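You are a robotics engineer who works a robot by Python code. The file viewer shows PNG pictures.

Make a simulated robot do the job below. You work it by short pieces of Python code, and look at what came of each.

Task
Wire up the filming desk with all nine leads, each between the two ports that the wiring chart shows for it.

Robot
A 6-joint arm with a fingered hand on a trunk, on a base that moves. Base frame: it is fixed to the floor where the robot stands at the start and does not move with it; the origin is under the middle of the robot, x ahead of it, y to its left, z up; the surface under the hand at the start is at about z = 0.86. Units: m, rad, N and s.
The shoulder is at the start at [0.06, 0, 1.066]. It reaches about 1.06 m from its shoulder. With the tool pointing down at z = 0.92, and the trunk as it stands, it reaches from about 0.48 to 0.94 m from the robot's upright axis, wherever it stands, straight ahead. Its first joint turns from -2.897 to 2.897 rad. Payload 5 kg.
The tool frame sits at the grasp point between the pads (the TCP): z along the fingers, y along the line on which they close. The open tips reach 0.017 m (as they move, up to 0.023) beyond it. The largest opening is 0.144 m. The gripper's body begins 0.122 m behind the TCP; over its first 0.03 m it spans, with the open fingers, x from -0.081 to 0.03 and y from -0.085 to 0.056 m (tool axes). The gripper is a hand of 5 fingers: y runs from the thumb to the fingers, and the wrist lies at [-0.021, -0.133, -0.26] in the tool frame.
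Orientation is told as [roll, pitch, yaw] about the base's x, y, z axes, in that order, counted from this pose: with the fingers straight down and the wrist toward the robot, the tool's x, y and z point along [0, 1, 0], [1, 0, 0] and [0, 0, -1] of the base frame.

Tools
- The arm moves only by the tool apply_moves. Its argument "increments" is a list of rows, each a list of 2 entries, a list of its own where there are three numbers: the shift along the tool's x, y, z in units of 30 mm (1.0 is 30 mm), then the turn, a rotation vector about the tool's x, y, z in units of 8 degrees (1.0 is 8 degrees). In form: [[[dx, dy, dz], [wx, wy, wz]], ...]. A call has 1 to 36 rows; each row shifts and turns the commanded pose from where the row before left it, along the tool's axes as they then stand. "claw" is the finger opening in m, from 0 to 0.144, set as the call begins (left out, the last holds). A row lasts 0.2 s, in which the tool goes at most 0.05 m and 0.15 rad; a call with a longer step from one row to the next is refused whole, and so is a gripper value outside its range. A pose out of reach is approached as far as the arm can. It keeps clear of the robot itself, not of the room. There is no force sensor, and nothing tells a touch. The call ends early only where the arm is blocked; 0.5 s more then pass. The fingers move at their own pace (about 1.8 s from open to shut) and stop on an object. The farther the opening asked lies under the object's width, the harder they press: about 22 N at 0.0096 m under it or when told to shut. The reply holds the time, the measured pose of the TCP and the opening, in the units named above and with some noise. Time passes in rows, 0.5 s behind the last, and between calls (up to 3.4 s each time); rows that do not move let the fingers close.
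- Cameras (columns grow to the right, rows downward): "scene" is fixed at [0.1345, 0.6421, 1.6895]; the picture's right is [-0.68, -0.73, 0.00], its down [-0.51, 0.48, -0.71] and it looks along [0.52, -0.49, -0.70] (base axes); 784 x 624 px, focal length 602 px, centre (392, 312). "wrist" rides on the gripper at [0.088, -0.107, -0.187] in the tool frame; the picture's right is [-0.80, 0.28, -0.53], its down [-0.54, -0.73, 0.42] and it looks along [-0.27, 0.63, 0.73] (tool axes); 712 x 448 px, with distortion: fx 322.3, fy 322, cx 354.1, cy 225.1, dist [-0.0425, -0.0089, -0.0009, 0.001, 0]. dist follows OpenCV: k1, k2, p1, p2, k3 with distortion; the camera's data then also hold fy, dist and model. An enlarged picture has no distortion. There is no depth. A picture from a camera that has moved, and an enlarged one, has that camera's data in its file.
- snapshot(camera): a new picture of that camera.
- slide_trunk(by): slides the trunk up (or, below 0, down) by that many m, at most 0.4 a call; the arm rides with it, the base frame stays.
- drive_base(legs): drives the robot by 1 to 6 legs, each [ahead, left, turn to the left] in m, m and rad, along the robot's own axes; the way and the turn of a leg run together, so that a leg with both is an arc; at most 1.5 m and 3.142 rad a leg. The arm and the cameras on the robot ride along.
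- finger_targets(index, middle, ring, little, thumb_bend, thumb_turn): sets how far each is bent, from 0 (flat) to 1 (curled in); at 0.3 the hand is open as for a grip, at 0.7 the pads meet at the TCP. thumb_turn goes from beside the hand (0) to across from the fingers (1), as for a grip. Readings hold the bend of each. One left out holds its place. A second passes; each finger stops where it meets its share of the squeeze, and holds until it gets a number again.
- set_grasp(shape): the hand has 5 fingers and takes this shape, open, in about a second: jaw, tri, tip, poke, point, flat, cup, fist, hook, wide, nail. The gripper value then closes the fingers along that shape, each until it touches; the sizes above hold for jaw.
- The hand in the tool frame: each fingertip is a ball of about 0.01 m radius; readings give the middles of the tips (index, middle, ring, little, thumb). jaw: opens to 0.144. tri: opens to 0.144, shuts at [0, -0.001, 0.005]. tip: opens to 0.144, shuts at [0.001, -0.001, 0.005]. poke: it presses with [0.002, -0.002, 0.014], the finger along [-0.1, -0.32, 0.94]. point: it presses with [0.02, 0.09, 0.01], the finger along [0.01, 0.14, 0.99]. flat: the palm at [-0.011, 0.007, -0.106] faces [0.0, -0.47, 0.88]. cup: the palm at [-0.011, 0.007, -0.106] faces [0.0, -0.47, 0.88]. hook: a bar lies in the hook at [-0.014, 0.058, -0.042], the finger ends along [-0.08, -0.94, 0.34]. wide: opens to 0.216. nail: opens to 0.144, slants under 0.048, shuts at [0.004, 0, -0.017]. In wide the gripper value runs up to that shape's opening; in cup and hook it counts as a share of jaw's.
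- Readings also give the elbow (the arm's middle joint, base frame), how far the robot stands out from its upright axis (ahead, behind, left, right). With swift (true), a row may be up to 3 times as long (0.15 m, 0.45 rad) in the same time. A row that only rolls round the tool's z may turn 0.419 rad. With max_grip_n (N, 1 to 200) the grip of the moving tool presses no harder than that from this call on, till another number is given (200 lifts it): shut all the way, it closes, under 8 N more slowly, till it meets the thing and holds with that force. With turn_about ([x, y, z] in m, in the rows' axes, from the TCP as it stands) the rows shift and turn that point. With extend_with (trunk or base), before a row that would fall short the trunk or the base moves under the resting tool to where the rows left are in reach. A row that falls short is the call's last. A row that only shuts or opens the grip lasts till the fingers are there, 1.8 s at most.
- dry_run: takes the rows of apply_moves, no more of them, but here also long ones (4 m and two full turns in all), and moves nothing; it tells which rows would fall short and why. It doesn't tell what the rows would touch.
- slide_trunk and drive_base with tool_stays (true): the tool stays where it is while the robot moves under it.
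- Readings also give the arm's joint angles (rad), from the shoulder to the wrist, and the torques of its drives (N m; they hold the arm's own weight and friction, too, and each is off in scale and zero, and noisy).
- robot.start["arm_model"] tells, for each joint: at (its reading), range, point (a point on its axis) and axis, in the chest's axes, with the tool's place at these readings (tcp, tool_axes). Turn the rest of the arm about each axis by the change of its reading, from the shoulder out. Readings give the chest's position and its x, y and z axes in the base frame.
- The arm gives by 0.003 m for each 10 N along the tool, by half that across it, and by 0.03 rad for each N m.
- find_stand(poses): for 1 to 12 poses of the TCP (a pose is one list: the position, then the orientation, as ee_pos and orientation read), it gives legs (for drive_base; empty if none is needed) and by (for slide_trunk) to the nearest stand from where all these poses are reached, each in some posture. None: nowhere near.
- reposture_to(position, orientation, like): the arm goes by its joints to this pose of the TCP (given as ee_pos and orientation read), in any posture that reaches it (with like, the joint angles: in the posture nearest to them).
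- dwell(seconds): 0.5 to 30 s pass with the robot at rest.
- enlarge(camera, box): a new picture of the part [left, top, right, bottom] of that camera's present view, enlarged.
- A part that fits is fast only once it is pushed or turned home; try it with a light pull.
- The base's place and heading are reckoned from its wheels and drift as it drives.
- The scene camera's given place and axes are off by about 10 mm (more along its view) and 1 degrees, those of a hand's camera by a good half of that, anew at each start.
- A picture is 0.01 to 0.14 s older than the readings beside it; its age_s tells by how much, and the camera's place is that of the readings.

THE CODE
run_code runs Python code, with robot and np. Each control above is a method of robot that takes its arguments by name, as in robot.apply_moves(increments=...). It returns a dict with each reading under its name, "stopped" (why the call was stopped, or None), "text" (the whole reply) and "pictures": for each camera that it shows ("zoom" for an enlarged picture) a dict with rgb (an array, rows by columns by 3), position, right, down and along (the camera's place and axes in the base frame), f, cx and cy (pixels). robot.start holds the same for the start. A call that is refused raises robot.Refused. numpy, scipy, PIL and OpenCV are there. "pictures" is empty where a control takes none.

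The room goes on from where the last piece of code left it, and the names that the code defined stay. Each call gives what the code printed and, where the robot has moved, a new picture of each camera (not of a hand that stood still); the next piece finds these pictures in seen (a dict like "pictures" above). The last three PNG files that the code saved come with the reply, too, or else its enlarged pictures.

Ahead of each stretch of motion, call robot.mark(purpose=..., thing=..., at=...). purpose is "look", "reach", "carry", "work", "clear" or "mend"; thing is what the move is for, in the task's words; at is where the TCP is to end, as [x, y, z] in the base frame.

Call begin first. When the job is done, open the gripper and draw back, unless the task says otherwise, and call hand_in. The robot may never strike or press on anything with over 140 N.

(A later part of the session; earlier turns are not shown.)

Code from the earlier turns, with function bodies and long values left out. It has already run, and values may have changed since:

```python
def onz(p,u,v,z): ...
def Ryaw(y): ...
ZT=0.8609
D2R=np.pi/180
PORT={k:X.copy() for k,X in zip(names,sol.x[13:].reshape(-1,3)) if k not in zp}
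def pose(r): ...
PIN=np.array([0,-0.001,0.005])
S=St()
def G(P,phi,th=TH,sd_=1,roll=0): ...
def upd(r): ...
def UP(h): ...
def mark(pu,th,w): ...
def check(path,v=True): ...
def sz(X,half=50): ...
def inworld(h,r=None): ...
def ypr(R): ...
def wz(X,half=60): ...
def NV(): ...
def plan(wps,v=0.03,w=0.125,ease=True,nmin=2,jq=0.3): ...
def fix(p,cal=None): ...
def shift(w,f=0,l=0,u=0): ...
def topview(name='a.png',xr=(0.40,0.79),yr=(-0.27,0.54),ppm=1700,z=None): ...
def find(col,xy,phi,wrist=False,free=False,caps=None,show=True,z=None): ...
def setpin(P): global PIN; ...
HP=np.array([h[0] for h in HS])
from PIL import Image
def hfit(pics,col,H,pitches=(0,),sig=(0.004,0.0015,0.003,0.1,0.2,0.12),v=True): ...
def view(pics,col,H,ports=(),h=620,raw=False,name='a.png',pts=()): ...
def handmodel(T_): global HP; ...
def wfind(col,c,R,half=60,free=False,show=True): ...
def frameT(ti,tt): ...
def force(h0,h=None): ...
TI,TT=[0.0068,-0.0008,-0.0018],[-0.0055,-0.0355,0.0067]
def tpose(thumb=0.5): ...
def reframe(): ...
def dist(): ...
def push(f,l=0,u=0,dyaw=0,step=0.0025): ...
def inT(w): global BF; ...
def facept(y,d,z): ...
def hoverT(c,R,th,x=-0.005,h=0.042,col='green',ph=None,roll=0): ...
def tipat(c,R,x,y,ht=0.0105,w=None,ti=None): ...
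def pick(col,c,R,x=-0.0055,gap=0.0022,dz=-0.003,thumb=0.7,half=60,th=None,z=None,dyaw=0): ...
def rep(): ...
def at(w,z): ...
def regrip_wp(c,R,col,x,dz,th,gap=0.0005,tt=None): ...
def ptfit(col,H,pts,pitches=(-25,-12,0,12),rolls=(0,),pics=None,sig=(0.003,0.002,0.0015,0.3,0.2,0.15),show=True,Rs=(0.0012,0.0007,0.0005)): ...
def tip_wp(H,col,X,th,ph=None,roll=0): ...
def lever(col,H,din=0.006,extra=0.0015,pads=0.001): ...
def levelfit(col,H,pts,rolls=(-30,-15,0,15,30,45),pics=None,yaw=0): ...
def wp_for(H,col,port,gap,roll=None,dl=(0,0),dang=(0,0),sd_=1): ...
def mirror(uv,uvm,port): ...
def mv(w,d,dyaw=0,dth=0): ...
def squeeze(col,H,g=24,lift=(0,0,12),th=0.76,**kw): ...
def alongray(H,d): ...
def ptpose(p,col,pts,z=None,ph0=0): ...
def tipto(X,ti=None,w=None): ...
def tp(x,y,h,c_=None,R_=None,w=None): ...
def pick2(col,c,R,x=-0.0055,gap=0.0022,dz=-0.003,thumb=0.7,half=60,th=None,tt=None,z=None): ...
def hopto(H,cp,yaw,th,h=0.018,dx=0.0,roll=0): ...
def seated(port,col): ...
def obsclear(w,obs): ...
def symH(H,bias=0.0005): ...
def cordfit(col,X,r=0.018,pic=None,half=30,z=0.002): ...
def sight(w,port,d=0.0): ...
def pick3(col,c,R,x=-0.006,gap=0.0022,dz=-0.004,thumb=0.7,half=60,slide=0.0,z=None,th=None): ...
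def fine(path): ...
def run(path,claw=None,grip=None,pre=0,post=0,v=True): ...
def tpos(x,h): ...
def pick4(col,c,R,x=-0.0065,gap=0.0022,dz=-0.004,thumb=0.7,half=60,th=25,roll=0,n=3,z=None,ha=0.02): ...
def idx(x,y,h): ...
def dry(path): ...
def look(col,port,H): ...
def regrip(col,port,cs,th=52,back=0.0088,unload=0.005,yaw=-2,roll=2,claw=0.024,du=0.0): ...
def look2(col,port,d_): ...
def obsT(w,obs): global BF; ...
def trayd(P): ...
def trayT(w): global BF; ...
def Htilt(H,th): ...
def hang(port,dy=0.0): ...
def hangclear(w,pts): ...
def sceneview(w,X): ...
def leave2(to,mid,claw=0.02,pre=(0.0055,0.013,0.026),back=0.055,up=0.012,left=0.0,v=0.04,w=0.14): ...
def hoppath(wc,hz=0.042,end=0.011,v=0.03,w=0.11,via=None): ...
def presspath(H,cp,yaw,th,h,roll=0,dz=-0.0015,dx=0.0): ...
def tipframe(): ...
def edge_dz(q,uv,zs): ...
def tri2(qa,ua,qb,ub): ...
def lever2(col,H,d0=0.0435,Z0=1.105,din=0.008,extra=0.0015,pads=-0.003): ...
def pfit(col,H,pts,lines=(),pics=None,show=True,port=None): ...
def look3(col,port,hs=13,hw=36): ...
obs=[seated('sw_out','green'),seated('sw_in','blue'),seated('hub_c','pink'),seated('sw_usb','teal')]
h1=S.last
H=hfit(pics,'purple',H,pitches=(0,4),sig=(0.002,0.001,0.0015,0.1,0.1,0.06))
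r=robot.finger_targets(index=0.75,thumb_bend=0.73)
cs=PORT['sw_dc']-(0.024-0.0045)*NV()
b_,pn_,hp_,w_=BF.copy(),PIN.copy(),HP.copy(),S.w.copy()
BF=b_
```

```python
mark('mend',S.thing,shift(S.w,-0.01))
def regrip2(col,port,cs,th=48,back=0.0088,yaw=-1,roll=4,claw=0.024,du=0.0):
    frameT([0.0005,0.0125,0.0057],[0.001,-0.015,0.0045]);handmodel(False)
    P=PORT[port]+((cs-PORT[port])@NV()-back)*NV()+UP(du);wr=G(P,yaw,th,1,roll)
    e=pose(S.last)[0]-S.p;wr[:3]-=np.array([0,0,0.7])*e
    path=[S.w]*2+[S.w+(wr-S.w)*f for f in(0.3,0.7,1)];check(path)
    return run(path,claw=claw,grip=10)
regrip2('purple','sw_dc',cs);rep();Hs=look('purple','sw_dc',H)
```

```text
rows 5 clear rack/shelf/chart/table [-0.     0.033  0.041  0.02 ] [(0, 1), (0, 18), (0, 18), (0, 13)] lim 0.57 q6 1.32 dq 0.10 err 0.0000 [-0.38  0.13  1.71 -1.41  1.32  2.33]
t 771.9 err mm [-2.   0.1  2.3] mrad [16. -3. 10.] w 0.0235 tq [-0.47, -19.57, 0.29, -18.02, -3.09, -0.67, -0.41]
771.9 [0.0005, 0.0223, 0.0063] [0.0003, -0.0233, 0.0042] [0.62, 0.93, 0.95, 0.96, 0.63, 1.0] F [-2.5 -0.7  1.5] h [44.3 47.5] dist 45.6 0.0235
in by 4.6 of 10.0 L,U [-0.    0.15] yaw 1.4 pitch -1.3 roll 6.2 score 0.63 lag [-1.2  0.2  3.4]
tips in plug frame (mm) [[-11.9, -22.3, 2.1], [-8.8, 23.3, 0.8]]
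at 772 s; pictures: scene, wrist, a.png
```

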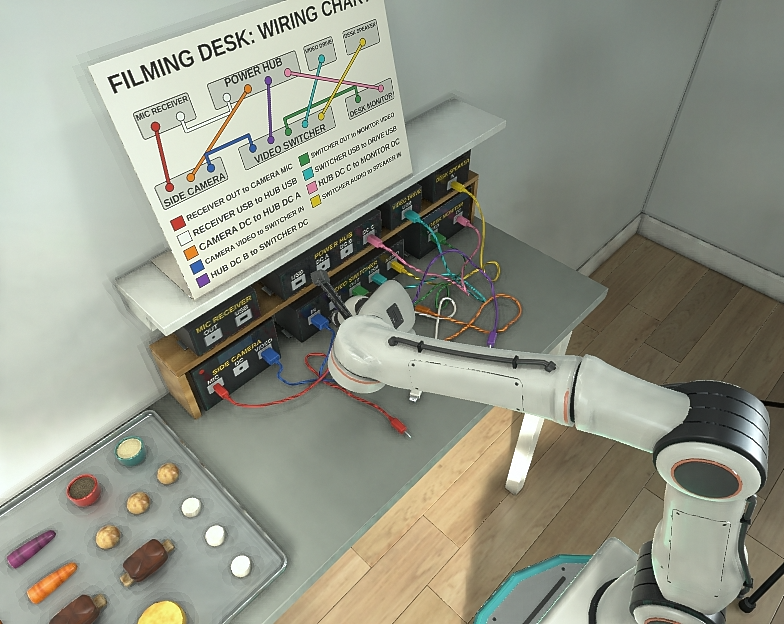

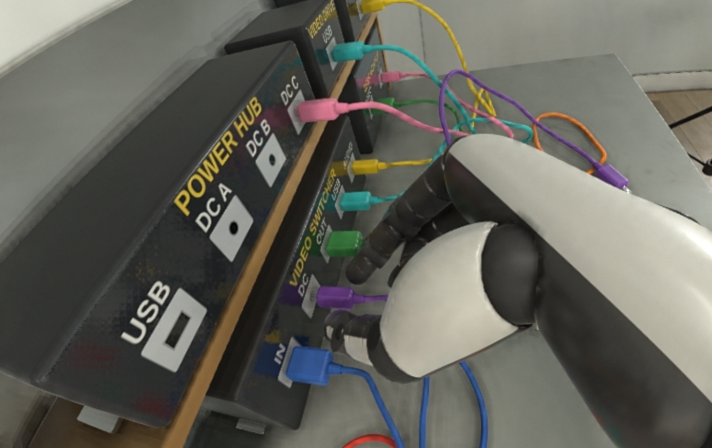

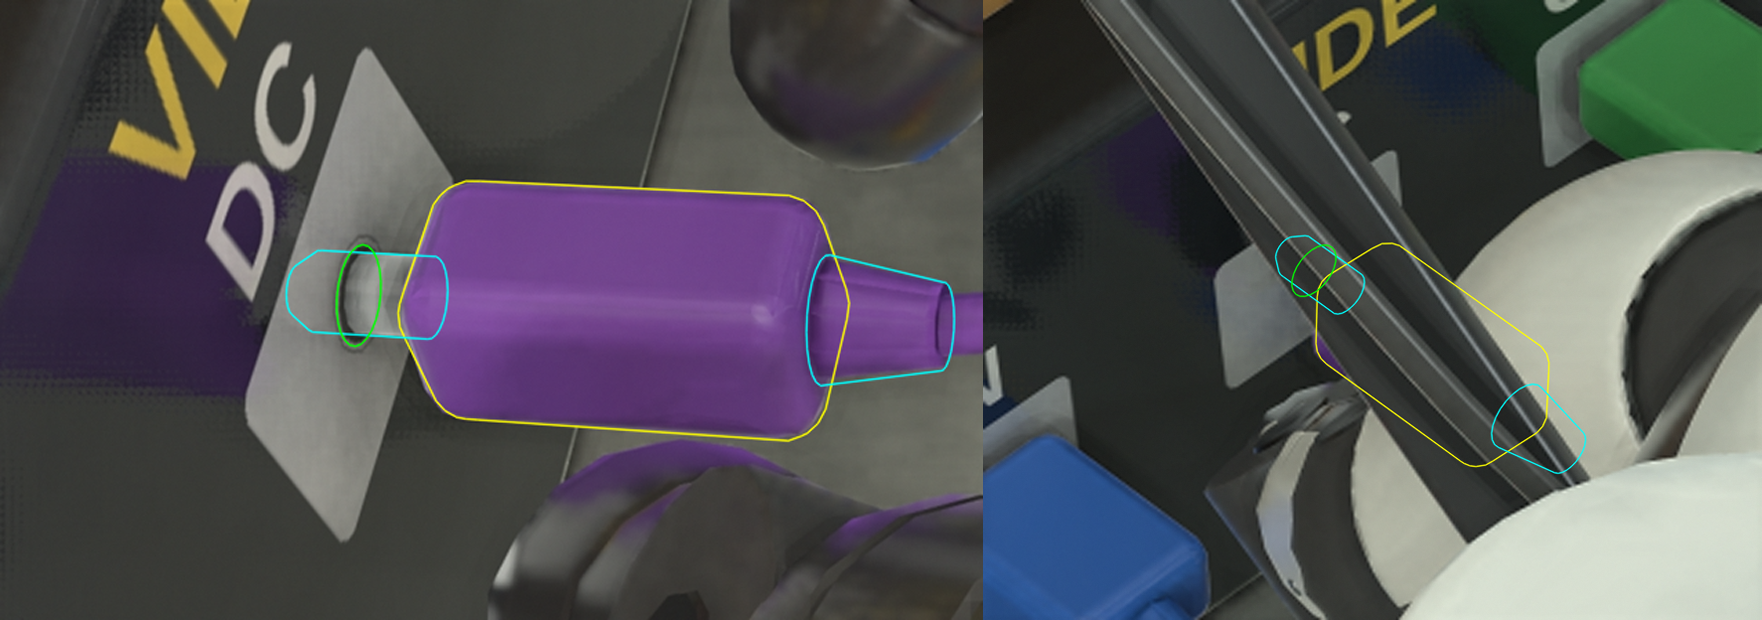

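```python
mark('work',S.thing,shift(S.w,0.011))
run([shift(S.w,0.0006,0,-0.001)]*4,claw=0.0,grip=30);h1=S.last;rep();Hs=look('purple','sw_dc',H)
push(0.0105);rep();Hs=look('purple','sw_dc',H)
```

```text
t 773.2 err mm [-1.9  0.2  2. ] mrad [18. -1.  5.] w 0.0125 tq [-0.58, -20.5, 0.56, -17.78, -3.16, -1.19, -0.31]
773.2 [0.0028, 0.0133, 0.0057] [0.0015, -0.0147, 0.0035] [0.68, 0.95, 0.97, 0.98, 0.67, 1.0] F [-0.7 -0.   1.6] h [45.4 47.2] dist 28.1 0.0125
in by 4.8 of 10.0 L,U [-0.29 -0.01] yaw -0.8 pitch -0.0 roll 4.6 score 0.61 lag [-1.9  0.2  3.2]
tips in plug frame (mm) [[-9.4, -14.5, 1.7], [-10.2, 13.6, 1.3]]
t 774.7 err mm [-6.9  0.6  4.2] mrad [14. -4.  2.] w 0.0105 tq [-0.77, -19.39, 0.56, -19.99, -3.88, -3.05, -0.19]
force F,L,U [10.   0.9 -0.3] [ 0.2 -0.2  0.  -0.1  0.  -0.  -0.1]
774.7 [0.0036, 0.0114, 0.005] [-0.0035, -0.0121, 0.002] [0.69, 1.0, 1.0, 1.0, 0.68, 1.0] F [9.2 0.9 1.3] h [48.8 46.5] dist 24.7 0.0105
in by 7.2 of 10.0 L,U [ 0.01 -0.12] yaw 4.2 pitch 1.7 roll -5.7 score 0.52 lag [-6.5  0.4  4.3]
tips in plug frame (mm) [[-6.9, -10.4, 1.0], [-10.2, 14.1, 1.0]]
at 775 s; pictures: scene, wrist, a.png
```

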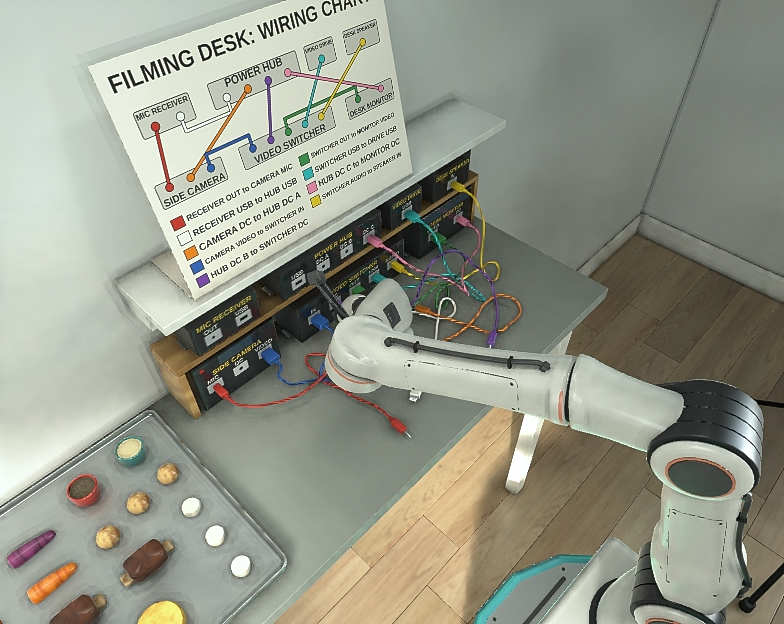

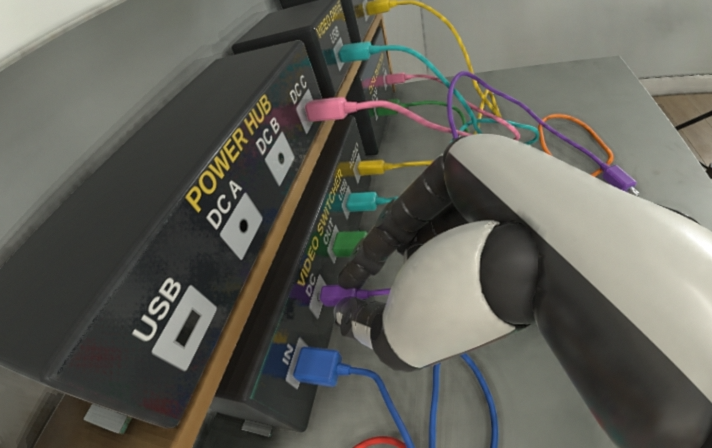

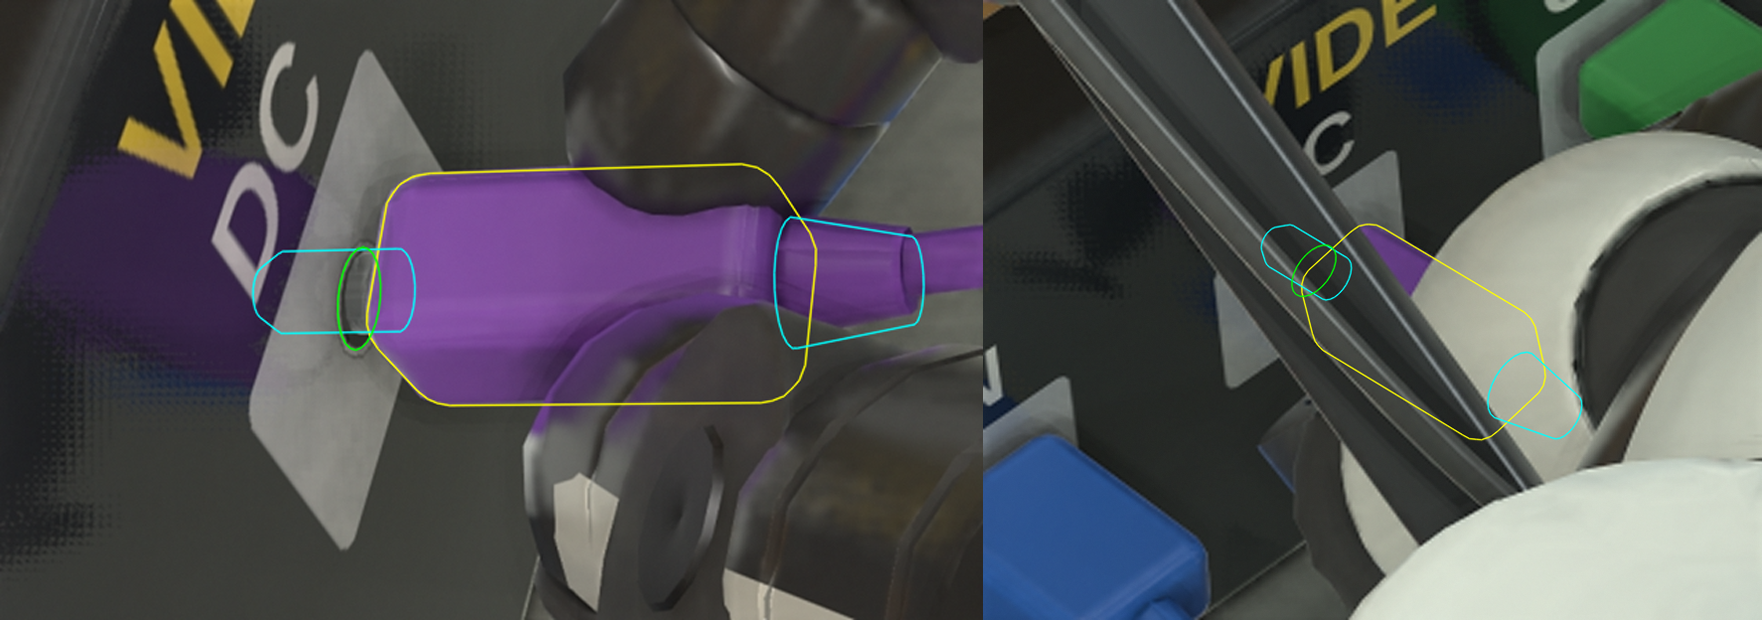

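```python
push(0.0045,l=0.0012,u=-0.0005,dyaw=-1.5);rep();Hs=look('purple','sw_dc',H)
```

```text
t 775.3 err mm [-8.1  1.4  3.7] mrad [15.  1.  1.] w 0.0106 tq [-1.96, -18.45, 0.54, -20.64, -4.24, -3.81, -0.12]
force F,L,U [13.4  1.9 -0.3] [-0.4  0.4 -0.   0.1 -0.1  0.  -0.1]
775.3 [0.0037, 0.0128, 0.0048] [-0.0034, -0.0115, 0.0024] [0.69, 1.0, 1.0, 1.0, 0.67, 1.0] F [12.7  1.9  1.3] h [47.9 45.3] dist 25.4 0.0106
in by 9.4 of 10.0 L,U [-0.19 -0.07] yaw 1.9 pitch 1.7 roll -7.5 score 0.50 lag [-7.5  0.1  4.7]
tips in plug frame (mm) [[-5.8, -11.9, 0.4], [-8.8, 13.3, 1.0]]
at 775 s; pictures: scene, wrist, a.png
```

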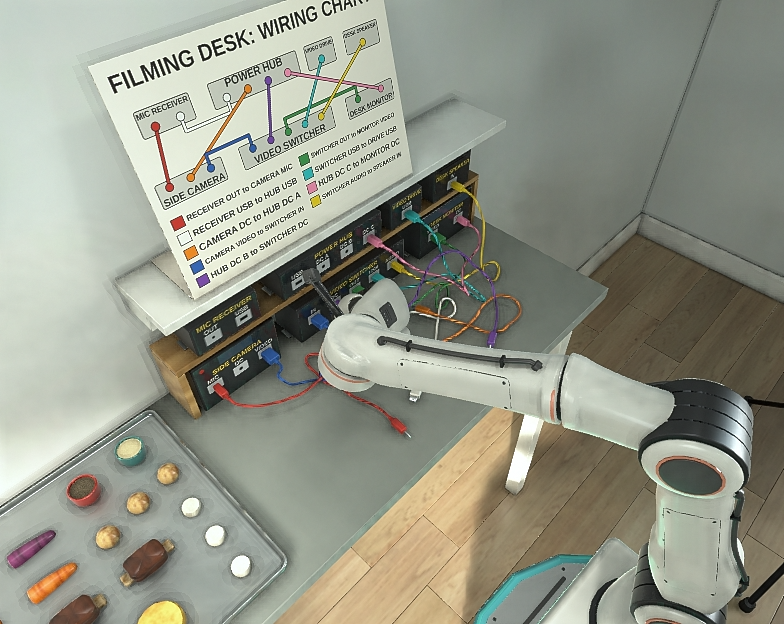

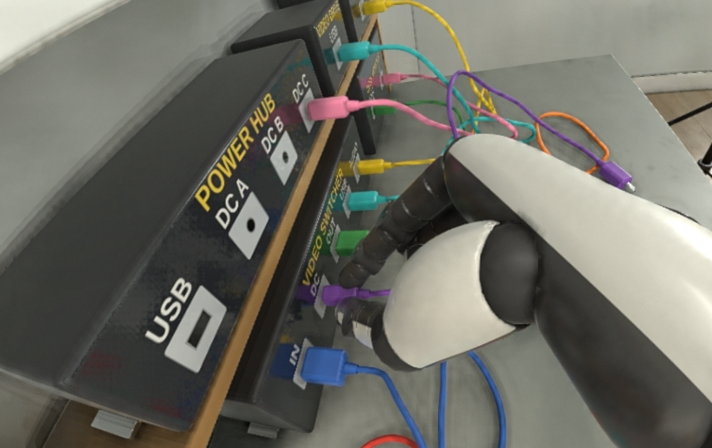

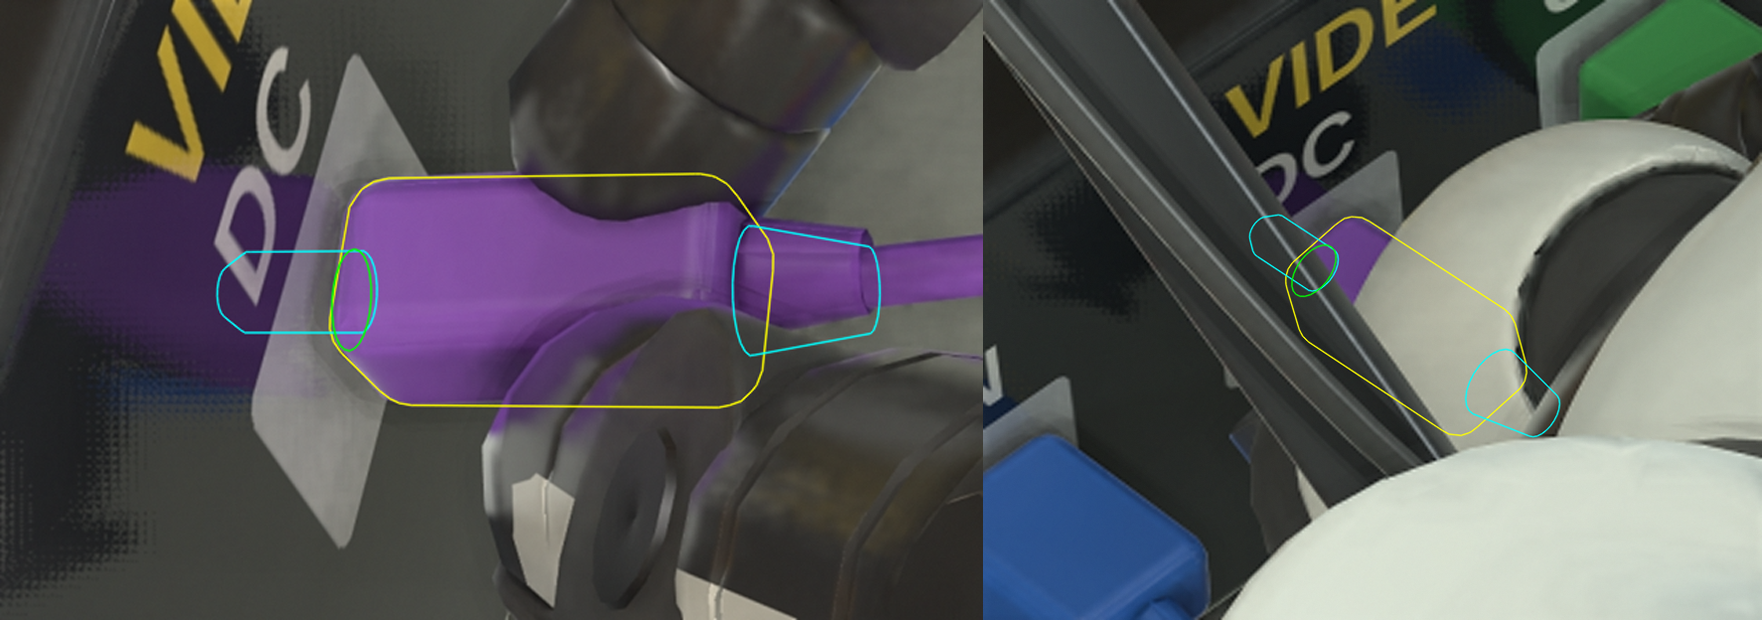

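```python
push(0.0015,l=0.0004);Hs=look('purple','sw_dc',H)
push(-0.0115,step=0.005);Hs=look('purple','sw_dc',H)
```

```text
t 776.0 err mm [-8.2  0.8  4. ] mrad [15. -1.  1.] w 0.0096 tq [-0.85, -17.82, 0.91, -20.65, -4.24, -4.16, -0.09]
force F,L,U [16.5  1.1 -1.5] [ 0.1 -0.1  0.4 -0.  -0.  -0.  -0.1]
in by 9.5 of 10.0 L,U [-0.18 -0.04] yaw 1.7 pitch 1.3 roll -8.0 score 0.49 lag [-8.   0.1  4.7]
tips in plug frame (mm) [[-4.8, -11.7, 0.6], [-9.1, 13.8, 0.2]]
t 777.0 err mm [-0.2  0.4  3. ] mrad [15. -3.  9.] w 0.0088 tq [-1.26, -21.5, 0.83, -15.99, -2.48, -0.09, -0.45]
force F,L,U [-7.   0.7  0.1] [-0.1 -0.2  0.3  0.3 -0.  -0.   0. ]
in by 9.4 of 10.0 L,U [ 0.09 -0.06] yaw 1.7 pitch 0.7 roll -8.9 score 0.50 lag [1.2 0.2 4. ]
tips in plug frame (mm) [[-6.1, -10.4, 0.3], [-9.5, 13.8, 1.2]]
at 777 s; pictures: scene, wrist, a.png
```

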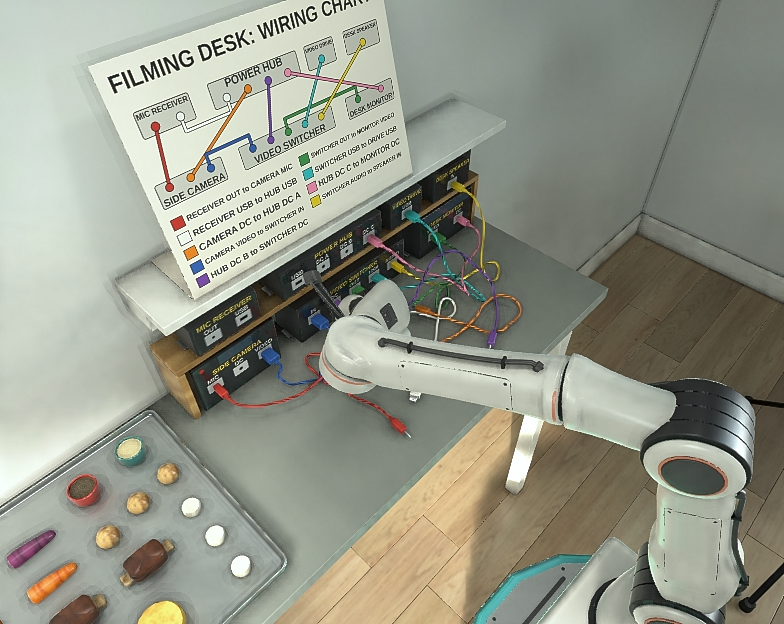

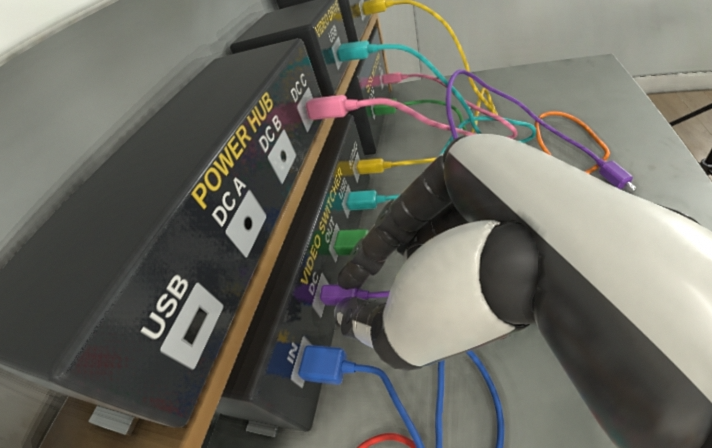

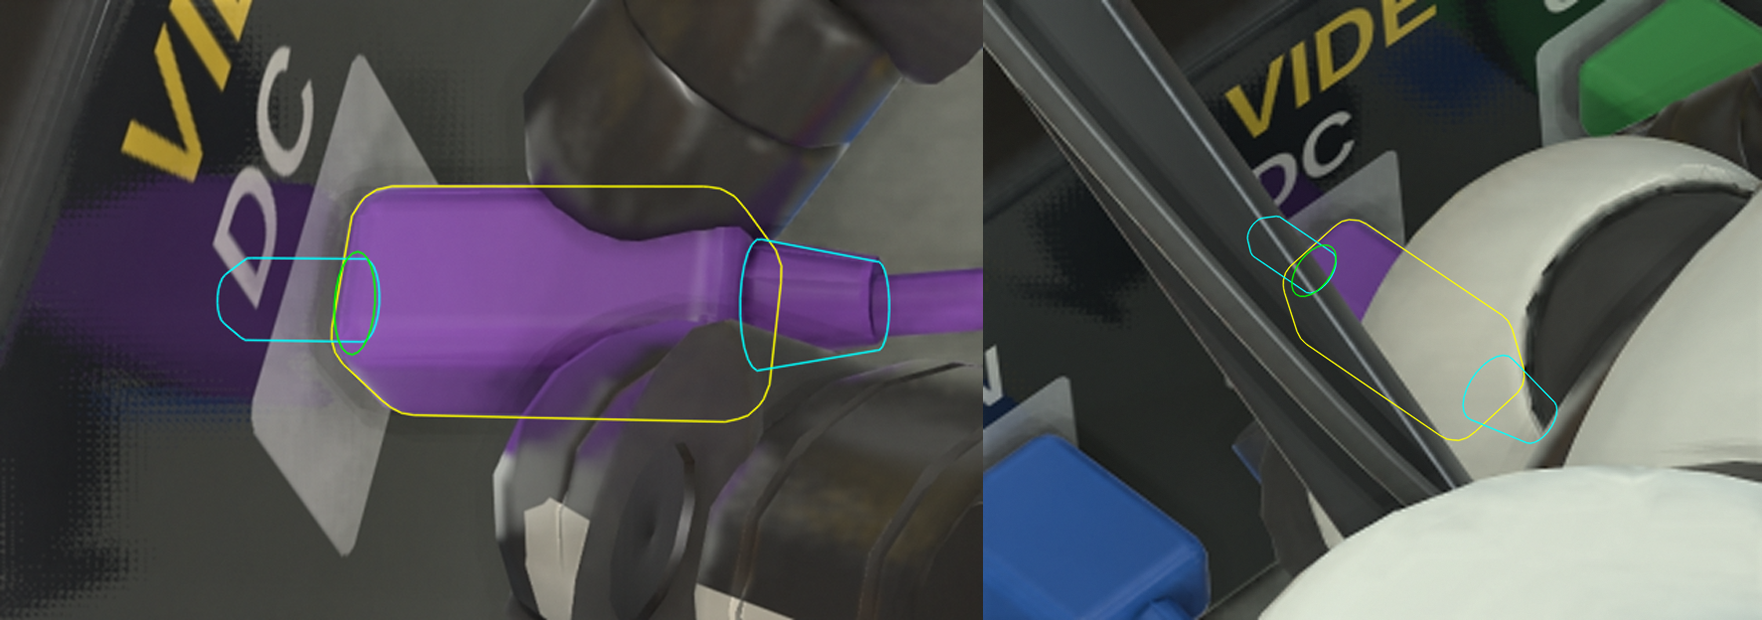

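```python
topview('a.png',xr=(0.42,0.79),yr=(-0.2,0.36),ppm=2300)
p=fix(seen['scene']) if False else S.top[1]
X=onz(fix(seen['scene']),492,340,ZT+0.0066);print(X)
cP1,RP1=find('purple',X[:2],140,free=True,show=False);Image.fromarray(np.hstack(S.ims)).save('b.png')
```

```text
[0.516  0.0276 0.8678]
purple [0.5175 0.0263 0.8679] [117.6  -1.   -1.7] d 0.242
at 777 s; pictures: a.png, b.png
```

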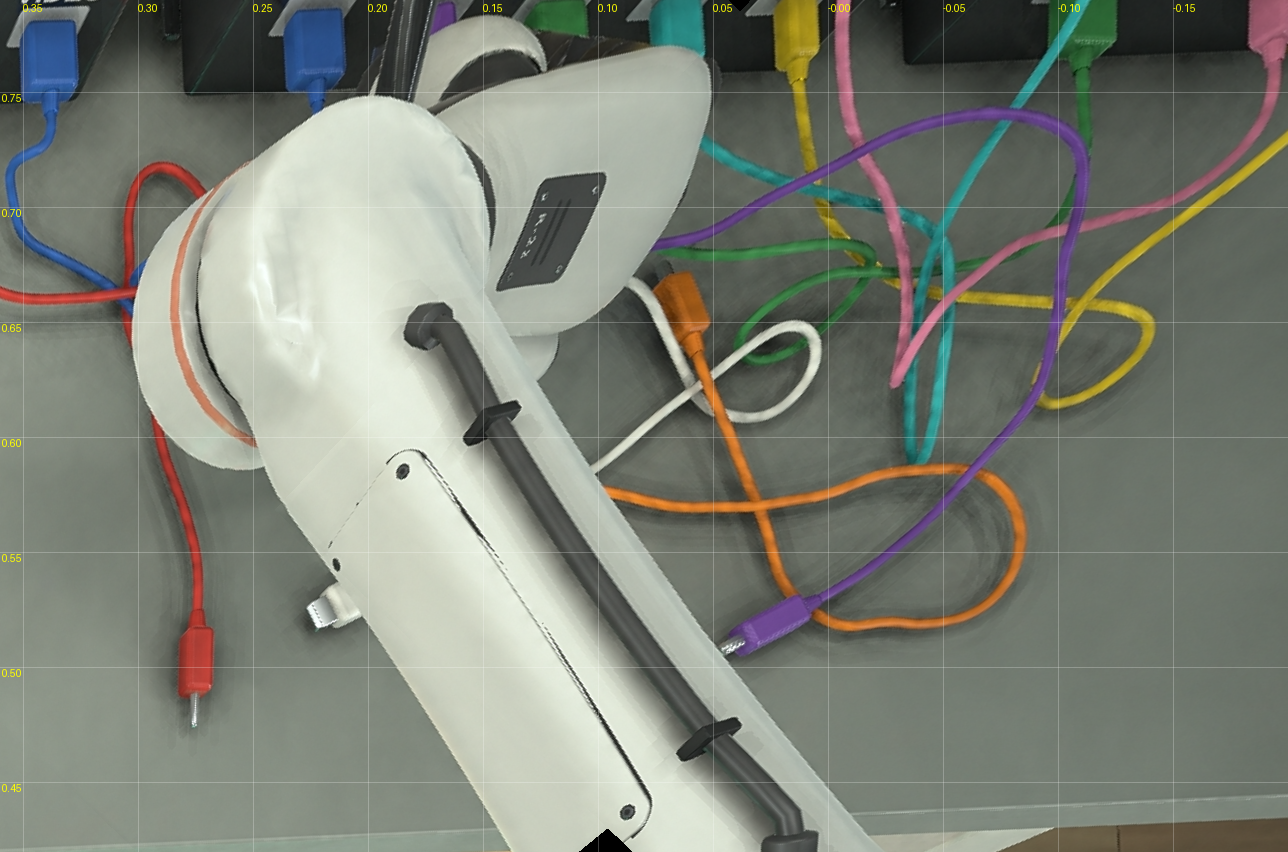

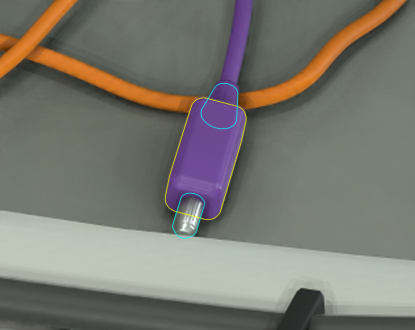

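```python
cP1[2]=ZT+0.0066;RP1=Ryaw(ypr(RP1)[0]*D2R)
to=inT(hoverT(cP1,RP1,24,col='purple',h=0.046,x=-0.008,roll=3));print(to,S.w)
mid=[G([0.62,0.13,0.975],45,38,1,-5),G([0.54,0.05,0.955],105,28,1,-12)]
mid=[(lambda f,P,: np.r_[P,S.w[3:]+(to[3:]-S.w[3:])*f])(f,P) for f,P in((0.35,[0.62,0.14,0.975]),(0.8,[0.54,0.05,0.955]))]
w0=S.w.copy();first=[shift(w0,0.003),shift(w0,0.003)]
S.w=first[-1];path=first+plan([shift(w0,-0.02,0.001,0.03)]+mid+[to],v=0.04,w=0.14);S.w=w0
b=check(path[2:]);print([min(o[1] for o in obsclear(a,obs)) for a in path[:8]]);dry(path)
```

```text
[  0.5368   0.0245   0.8986 103.7208  18.6617   1.      24.8609] [ 0.7296  0.1955  0.9037 -2.5    48.      1.      4.    ]
rows 19 clear rack/shelf/chart/table [0.017 0.053 0.062 0.035] [(0, 1), (0, 18), (0, 18), (18, 2)] lim 0.71 q6 0.95 dq 0.28 err 0.0000 [ 0.46  0.22  1.34 -0.21  1.86 -1.13]
[0.0015, 0.0015, 0.0089, 0.0353, 0.0415, 0.0386, 0.0387, 0.0413]
dry: every row is in reach
at 777 s; pictures: scene, wrist
```

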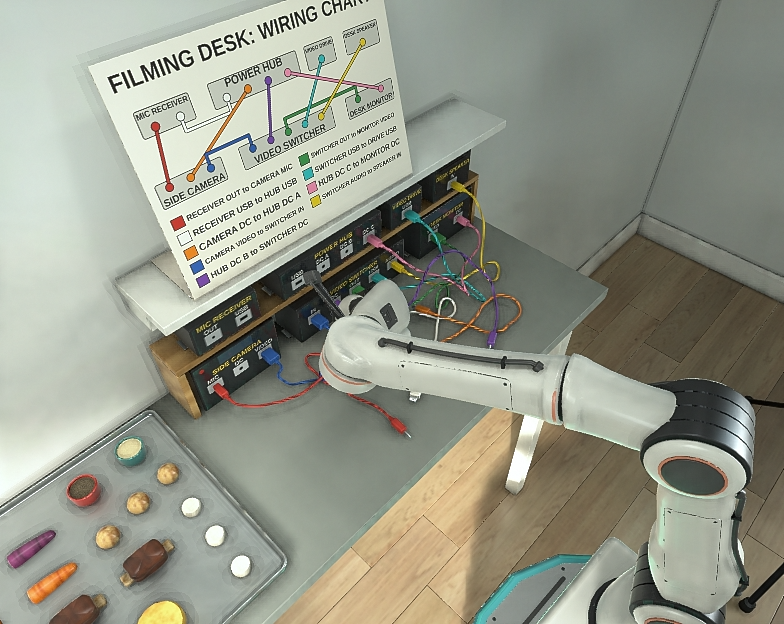

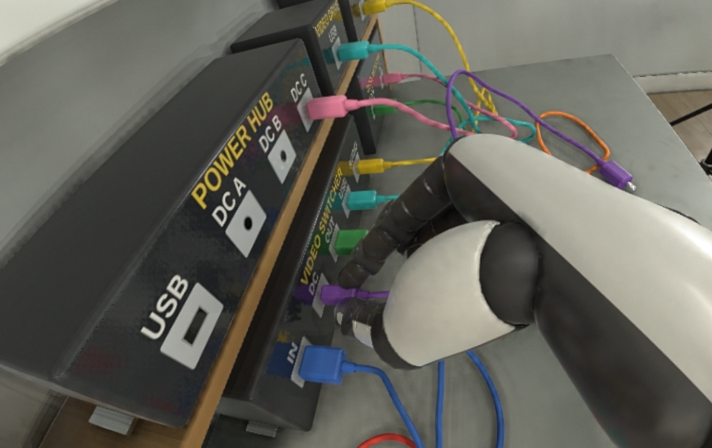

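```python
mark('clear',S.thing,path[4]);run(path[:4],claw=0.021,grip=10)
mark('reach',S.thing,to);run(path[4:])
frameT(TI,TT);handmodel(True);tpose(0.55)
c,R=wfind('purple',cP1,RP1,free=True)
topview('b.png',xr=(0.42,0.79),yr=(-0.1,0.36),ppm=2300)
```

```text
t 778.2 err mm [-0.1 -1.2  1.6] mrad [13. -5. 10.] w 0.0204 tq [0.07, -18.41, 0.57, -18.07, -3.13, -0.87, -0.39]
t 782.1 err mm [-0.4 -1.1 -1.3] mrad [13.  2.  9.] w 0.0208 tq [0.05, -22.41, 0.88, -17.19, 1.63, 0.56, -0.2]
t 783.3 [0.0059, 0.0009, -0.0004] [-0.0021, -0.039, 0.0038]
fit d [-0.1  0.1 -0.5] [0.1 4.8 0. ] +- [0.2 0.1 1.9] [1.4 3.8 0.5] n [114, 57] rms 0.1
purple [0.5176 0.0271 0.8686] h 7.3 [117.4   6.7   1.4]
tips in plug frame [[-14.1, -19.2, 33.5], [-12.4, 20.9, 41.6]]
at 783 s; pictures: scene, wrist, a.png, b.png
```

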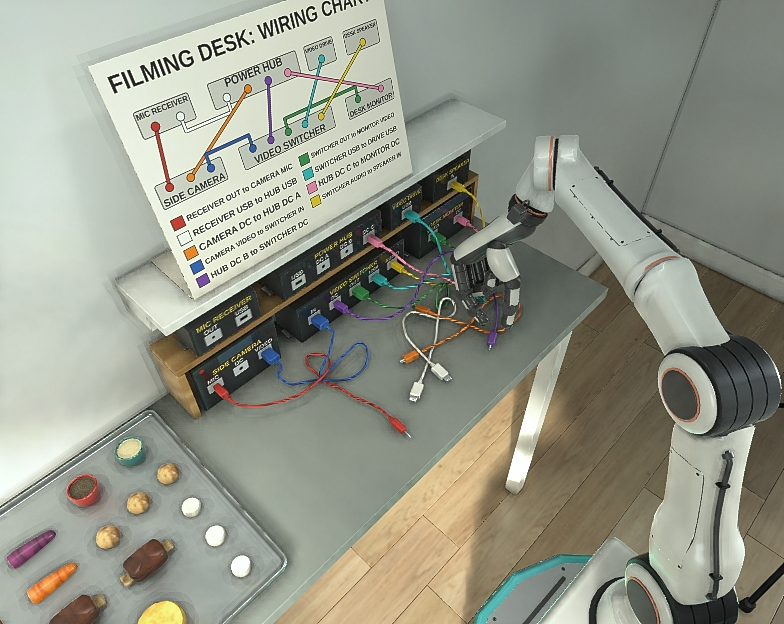

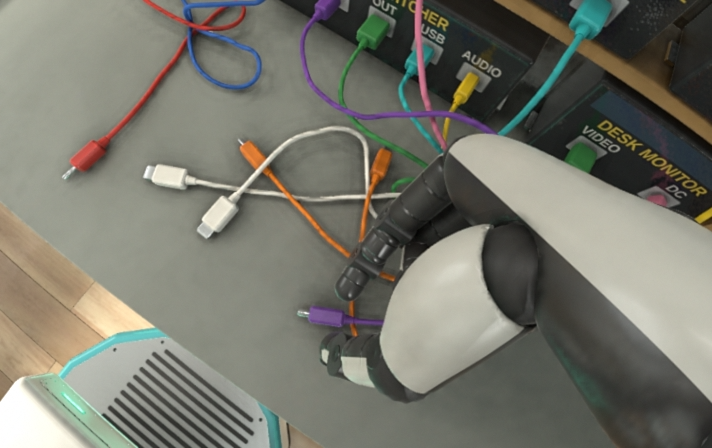

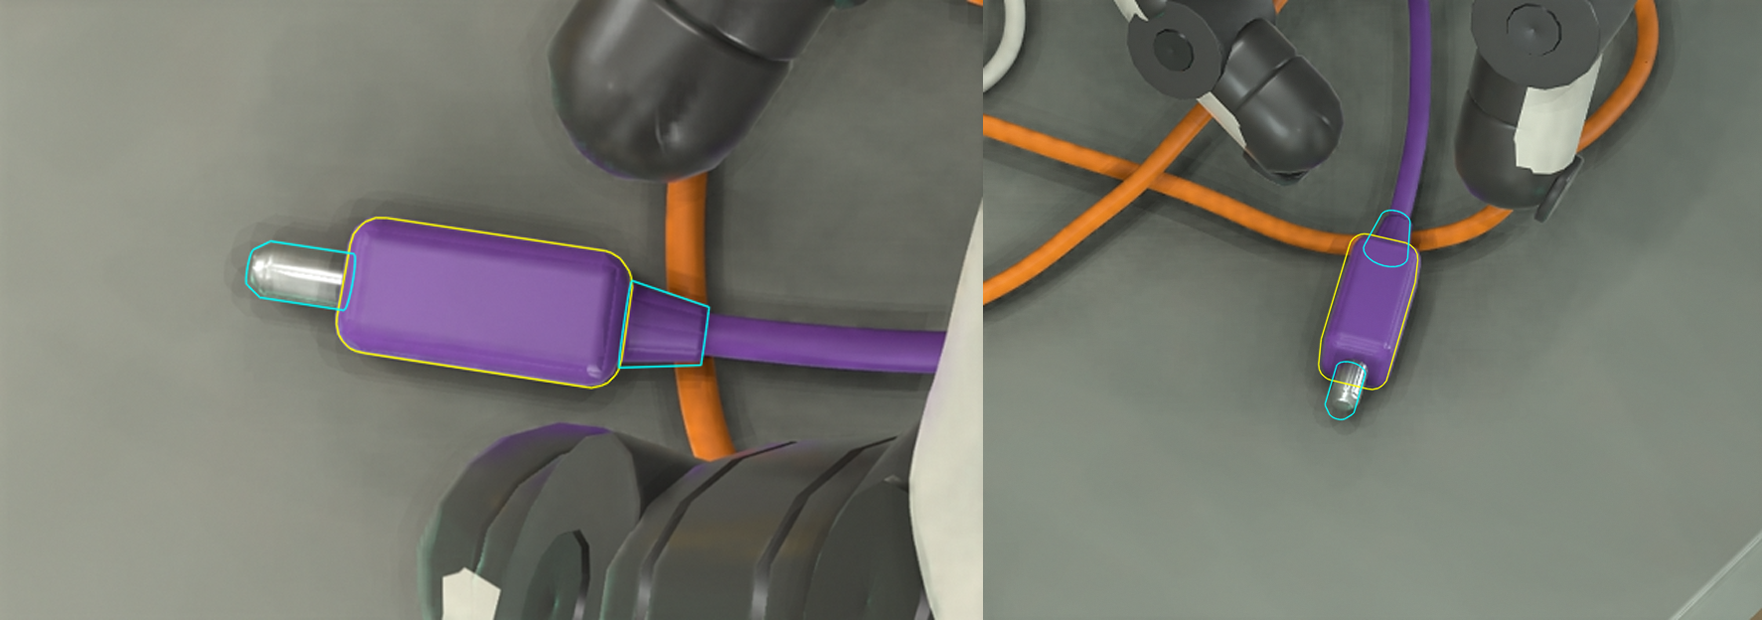

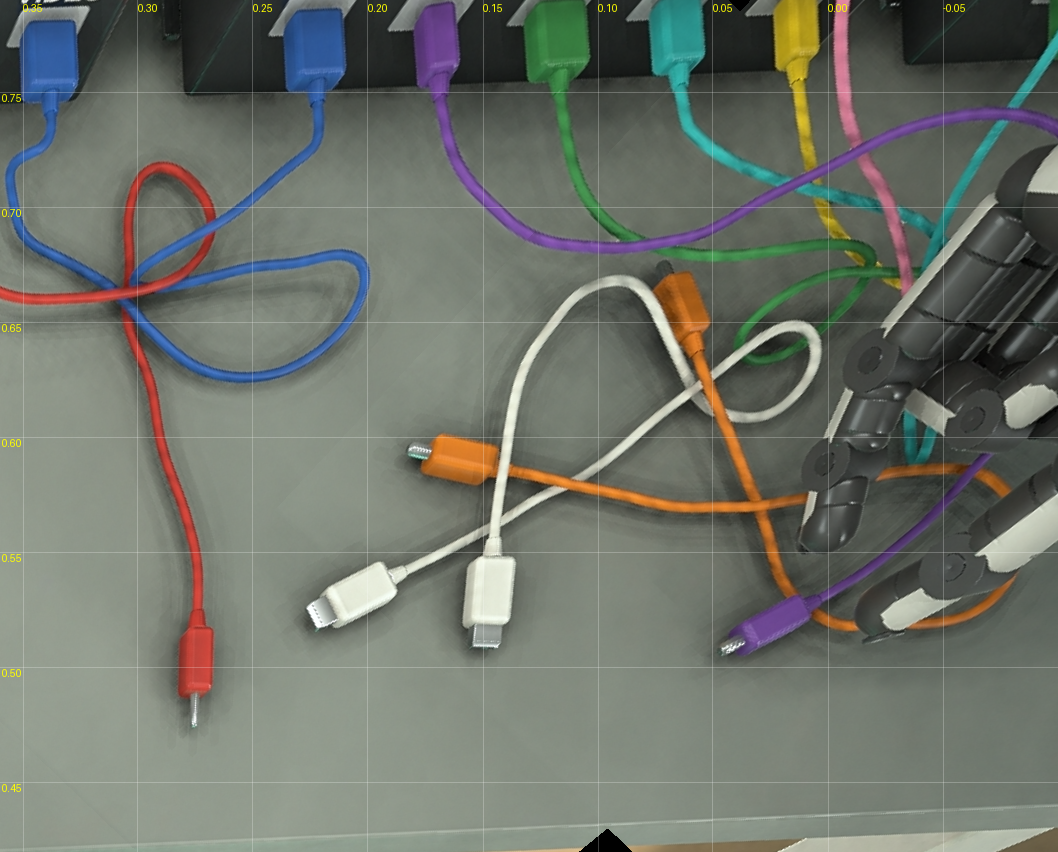

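```python
cO0,RO0=find('orange',(0.59,0.16),80,wrist=True,show=False);Image.fromarray(np.hstack(S.ims)).save('b.png')
c[2]=ZT+0.0068;R=Ryaw(ypr(R)[0]*D2R)
H=pick4('purple',c,R,x=-0.0085,dz=-0.004,th=24,roll=4.5)
```

```text
orange [0.5893 0.1612 0.8684] [77.5 -0.   0.1] d 0.164
rows 7 clear rack/shelf/chart/table [0.123 0.117 0.132 0.002] [(0, 16), (6, 52), (6, 52), (6, 2)] lim 1.02 q6 1.76 dq 0.03 err 0.0000 [ 0.45  0.22  1.43 -0.18  1.76 -1.1 ]
t 785.2 err mm [ 0.7 -0.5  0.2] mrad [11. -6. 10.] w 0.0214 tq [-0.22, -20.66, 1.21, -15.62, 1.0, 0.38, -0.27]
[-0.9 -0.2 -3.1] [ 9.5 14.2] [0.007, -0.0044, -0.0034]
786.5 [0.0072, -0.0015, -0.0023] [-0.0029, -0.0288, 0.0066] [0.74, 1.0, 1.0, 1.0, 0.69, 1.0] F [ 2.9  1.2 -7.8] h [10.2 10.2] dist 30.4 0.0158
fit d [ 0.1 -0.1 -0.1] [0.  0.1 0.7] +- [0.2 0.2 1.1] [1.7 1.7 0.9] n [62, 62] rms 0.11
purple [0.5194 0.0284 0.8682] h 7.0 [124.1   0.5  -0. ]
tips in plug frame (mm) [[-8.9, -15.0, 3.1], [-5.0, 15.2, 3.2]]
tilt 25.4
at 786 s; pictures: scene, wrist, b.png, a.png
```

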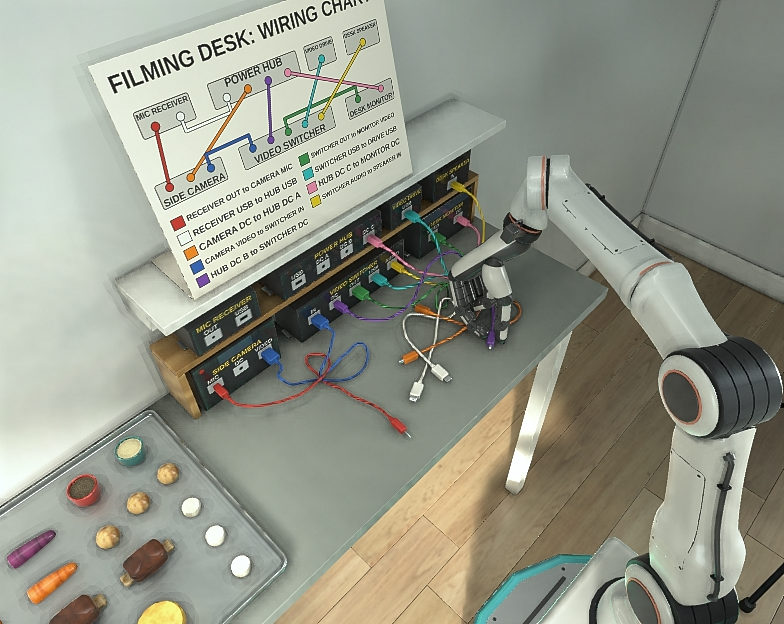

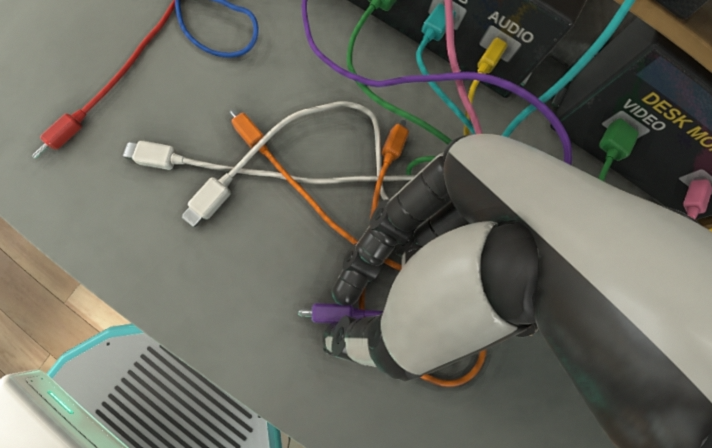

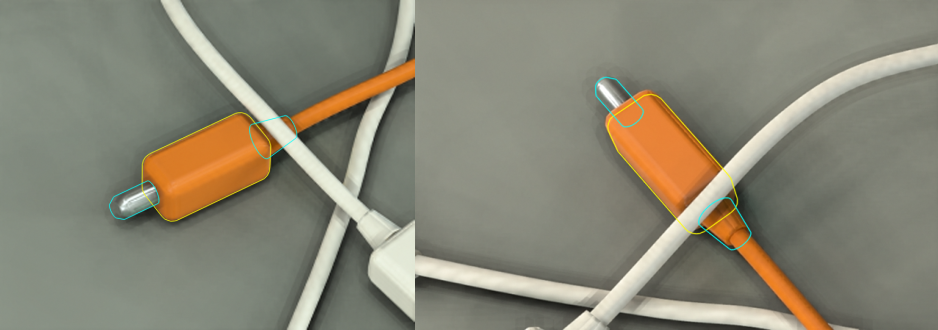

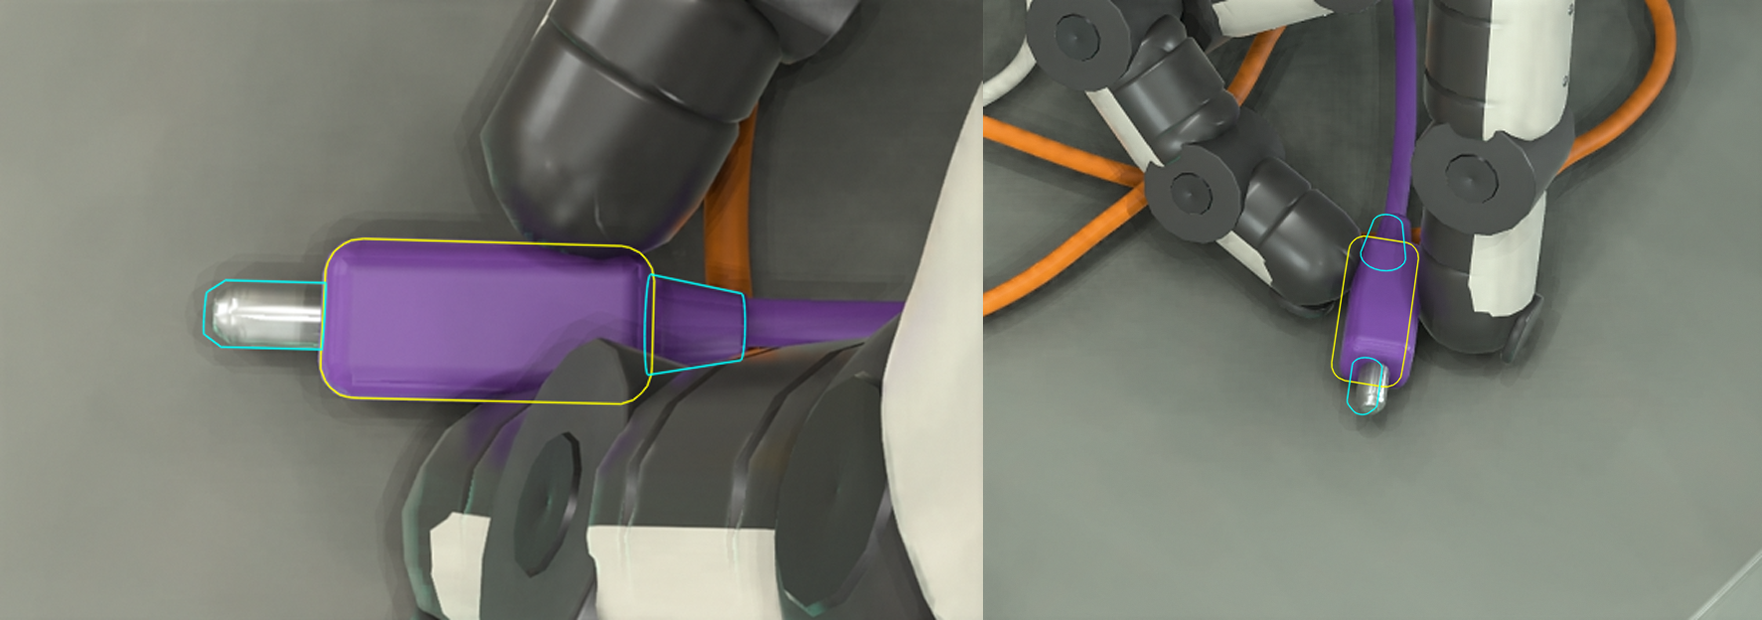

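```python
reframe();cO0[2]=ZT+0.0066;wc=hopto(H,cO0,80,37,h=0.019,roll=-2,dx=0.002);path=hoppath(wc,v=0.026,w=0.1);check(path);print(wc)
cW0,RW0=find('white',(0.534,0.147),176,show=False);cO1,RO1=find('orange',(0.658,0.065),20,show=False)
print(obsclear(mv(wc,[0,0,-2]),[('white',cW0,RW0),('orange',cO1,RO1)]))
if dry(path):
    mark('work',S.thing,wc);run(path);rep()
    c,R=inworld(H);pics=[wz(c,60),sz(c,28)]
    H=hfit(pics,'purple',H,pitches=(0,8));view(pics,'purple',H)
```

```text
rows 13 clear rack/shelf/chart/table [0.091 0.114 0.127 0.007] [(12, 4), (8, 8), (8, 8), (0, 9)] lim 0.87 q6 1.28 dq 0.13 err 0.0000 [ 0.27  0.01  1.7   0.09  1.28 -0.05]
[ 0.5896  0.1631  0.8802 72.9495 37.      1.     -2.    ]
white [0.5307 0.1488 0.8673] [176.5   0.9   0. ] d 0.224
orange [0.6558 0.0643 0.8678] [18.3  0.  -0. ] d 0.102
[('white', 0.0115, 1), ('orange', 0.0069, 13)]
dry: every row is in reach
t 789.6 err mm [-1.8  2.   1.4] mrad [12. -2.  6.] w 0.0149 tq [-0.35, -18.09, 0.71, -18.26, 1.31, -0.55, -0.26]
789.6 [0.007, 0.0002, -0.0013] [-0.0047, -0.0259, 0.0056] [0.73, 1.0, 1.0, 1.0, 0.7, 1.0] F [ 6.1 -0.8 -3.2] h [30.4 29.6] dist 29.4 0.0149
starts [(0.73, [89.3, -10.6, -4.6]), (0.73, [89.1, -10.5, -4.6])]
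plug [0.5899 0.1699 0.8914] [ 89.1 -10.5  -4.6] tilt in hand 26.3
tips in plug frame (mm) [[-9.0, -14.0, 0.8], [-3.7, 14.9, 1.3]]
at 790 s; pictures: scene, wrist, a.png
```

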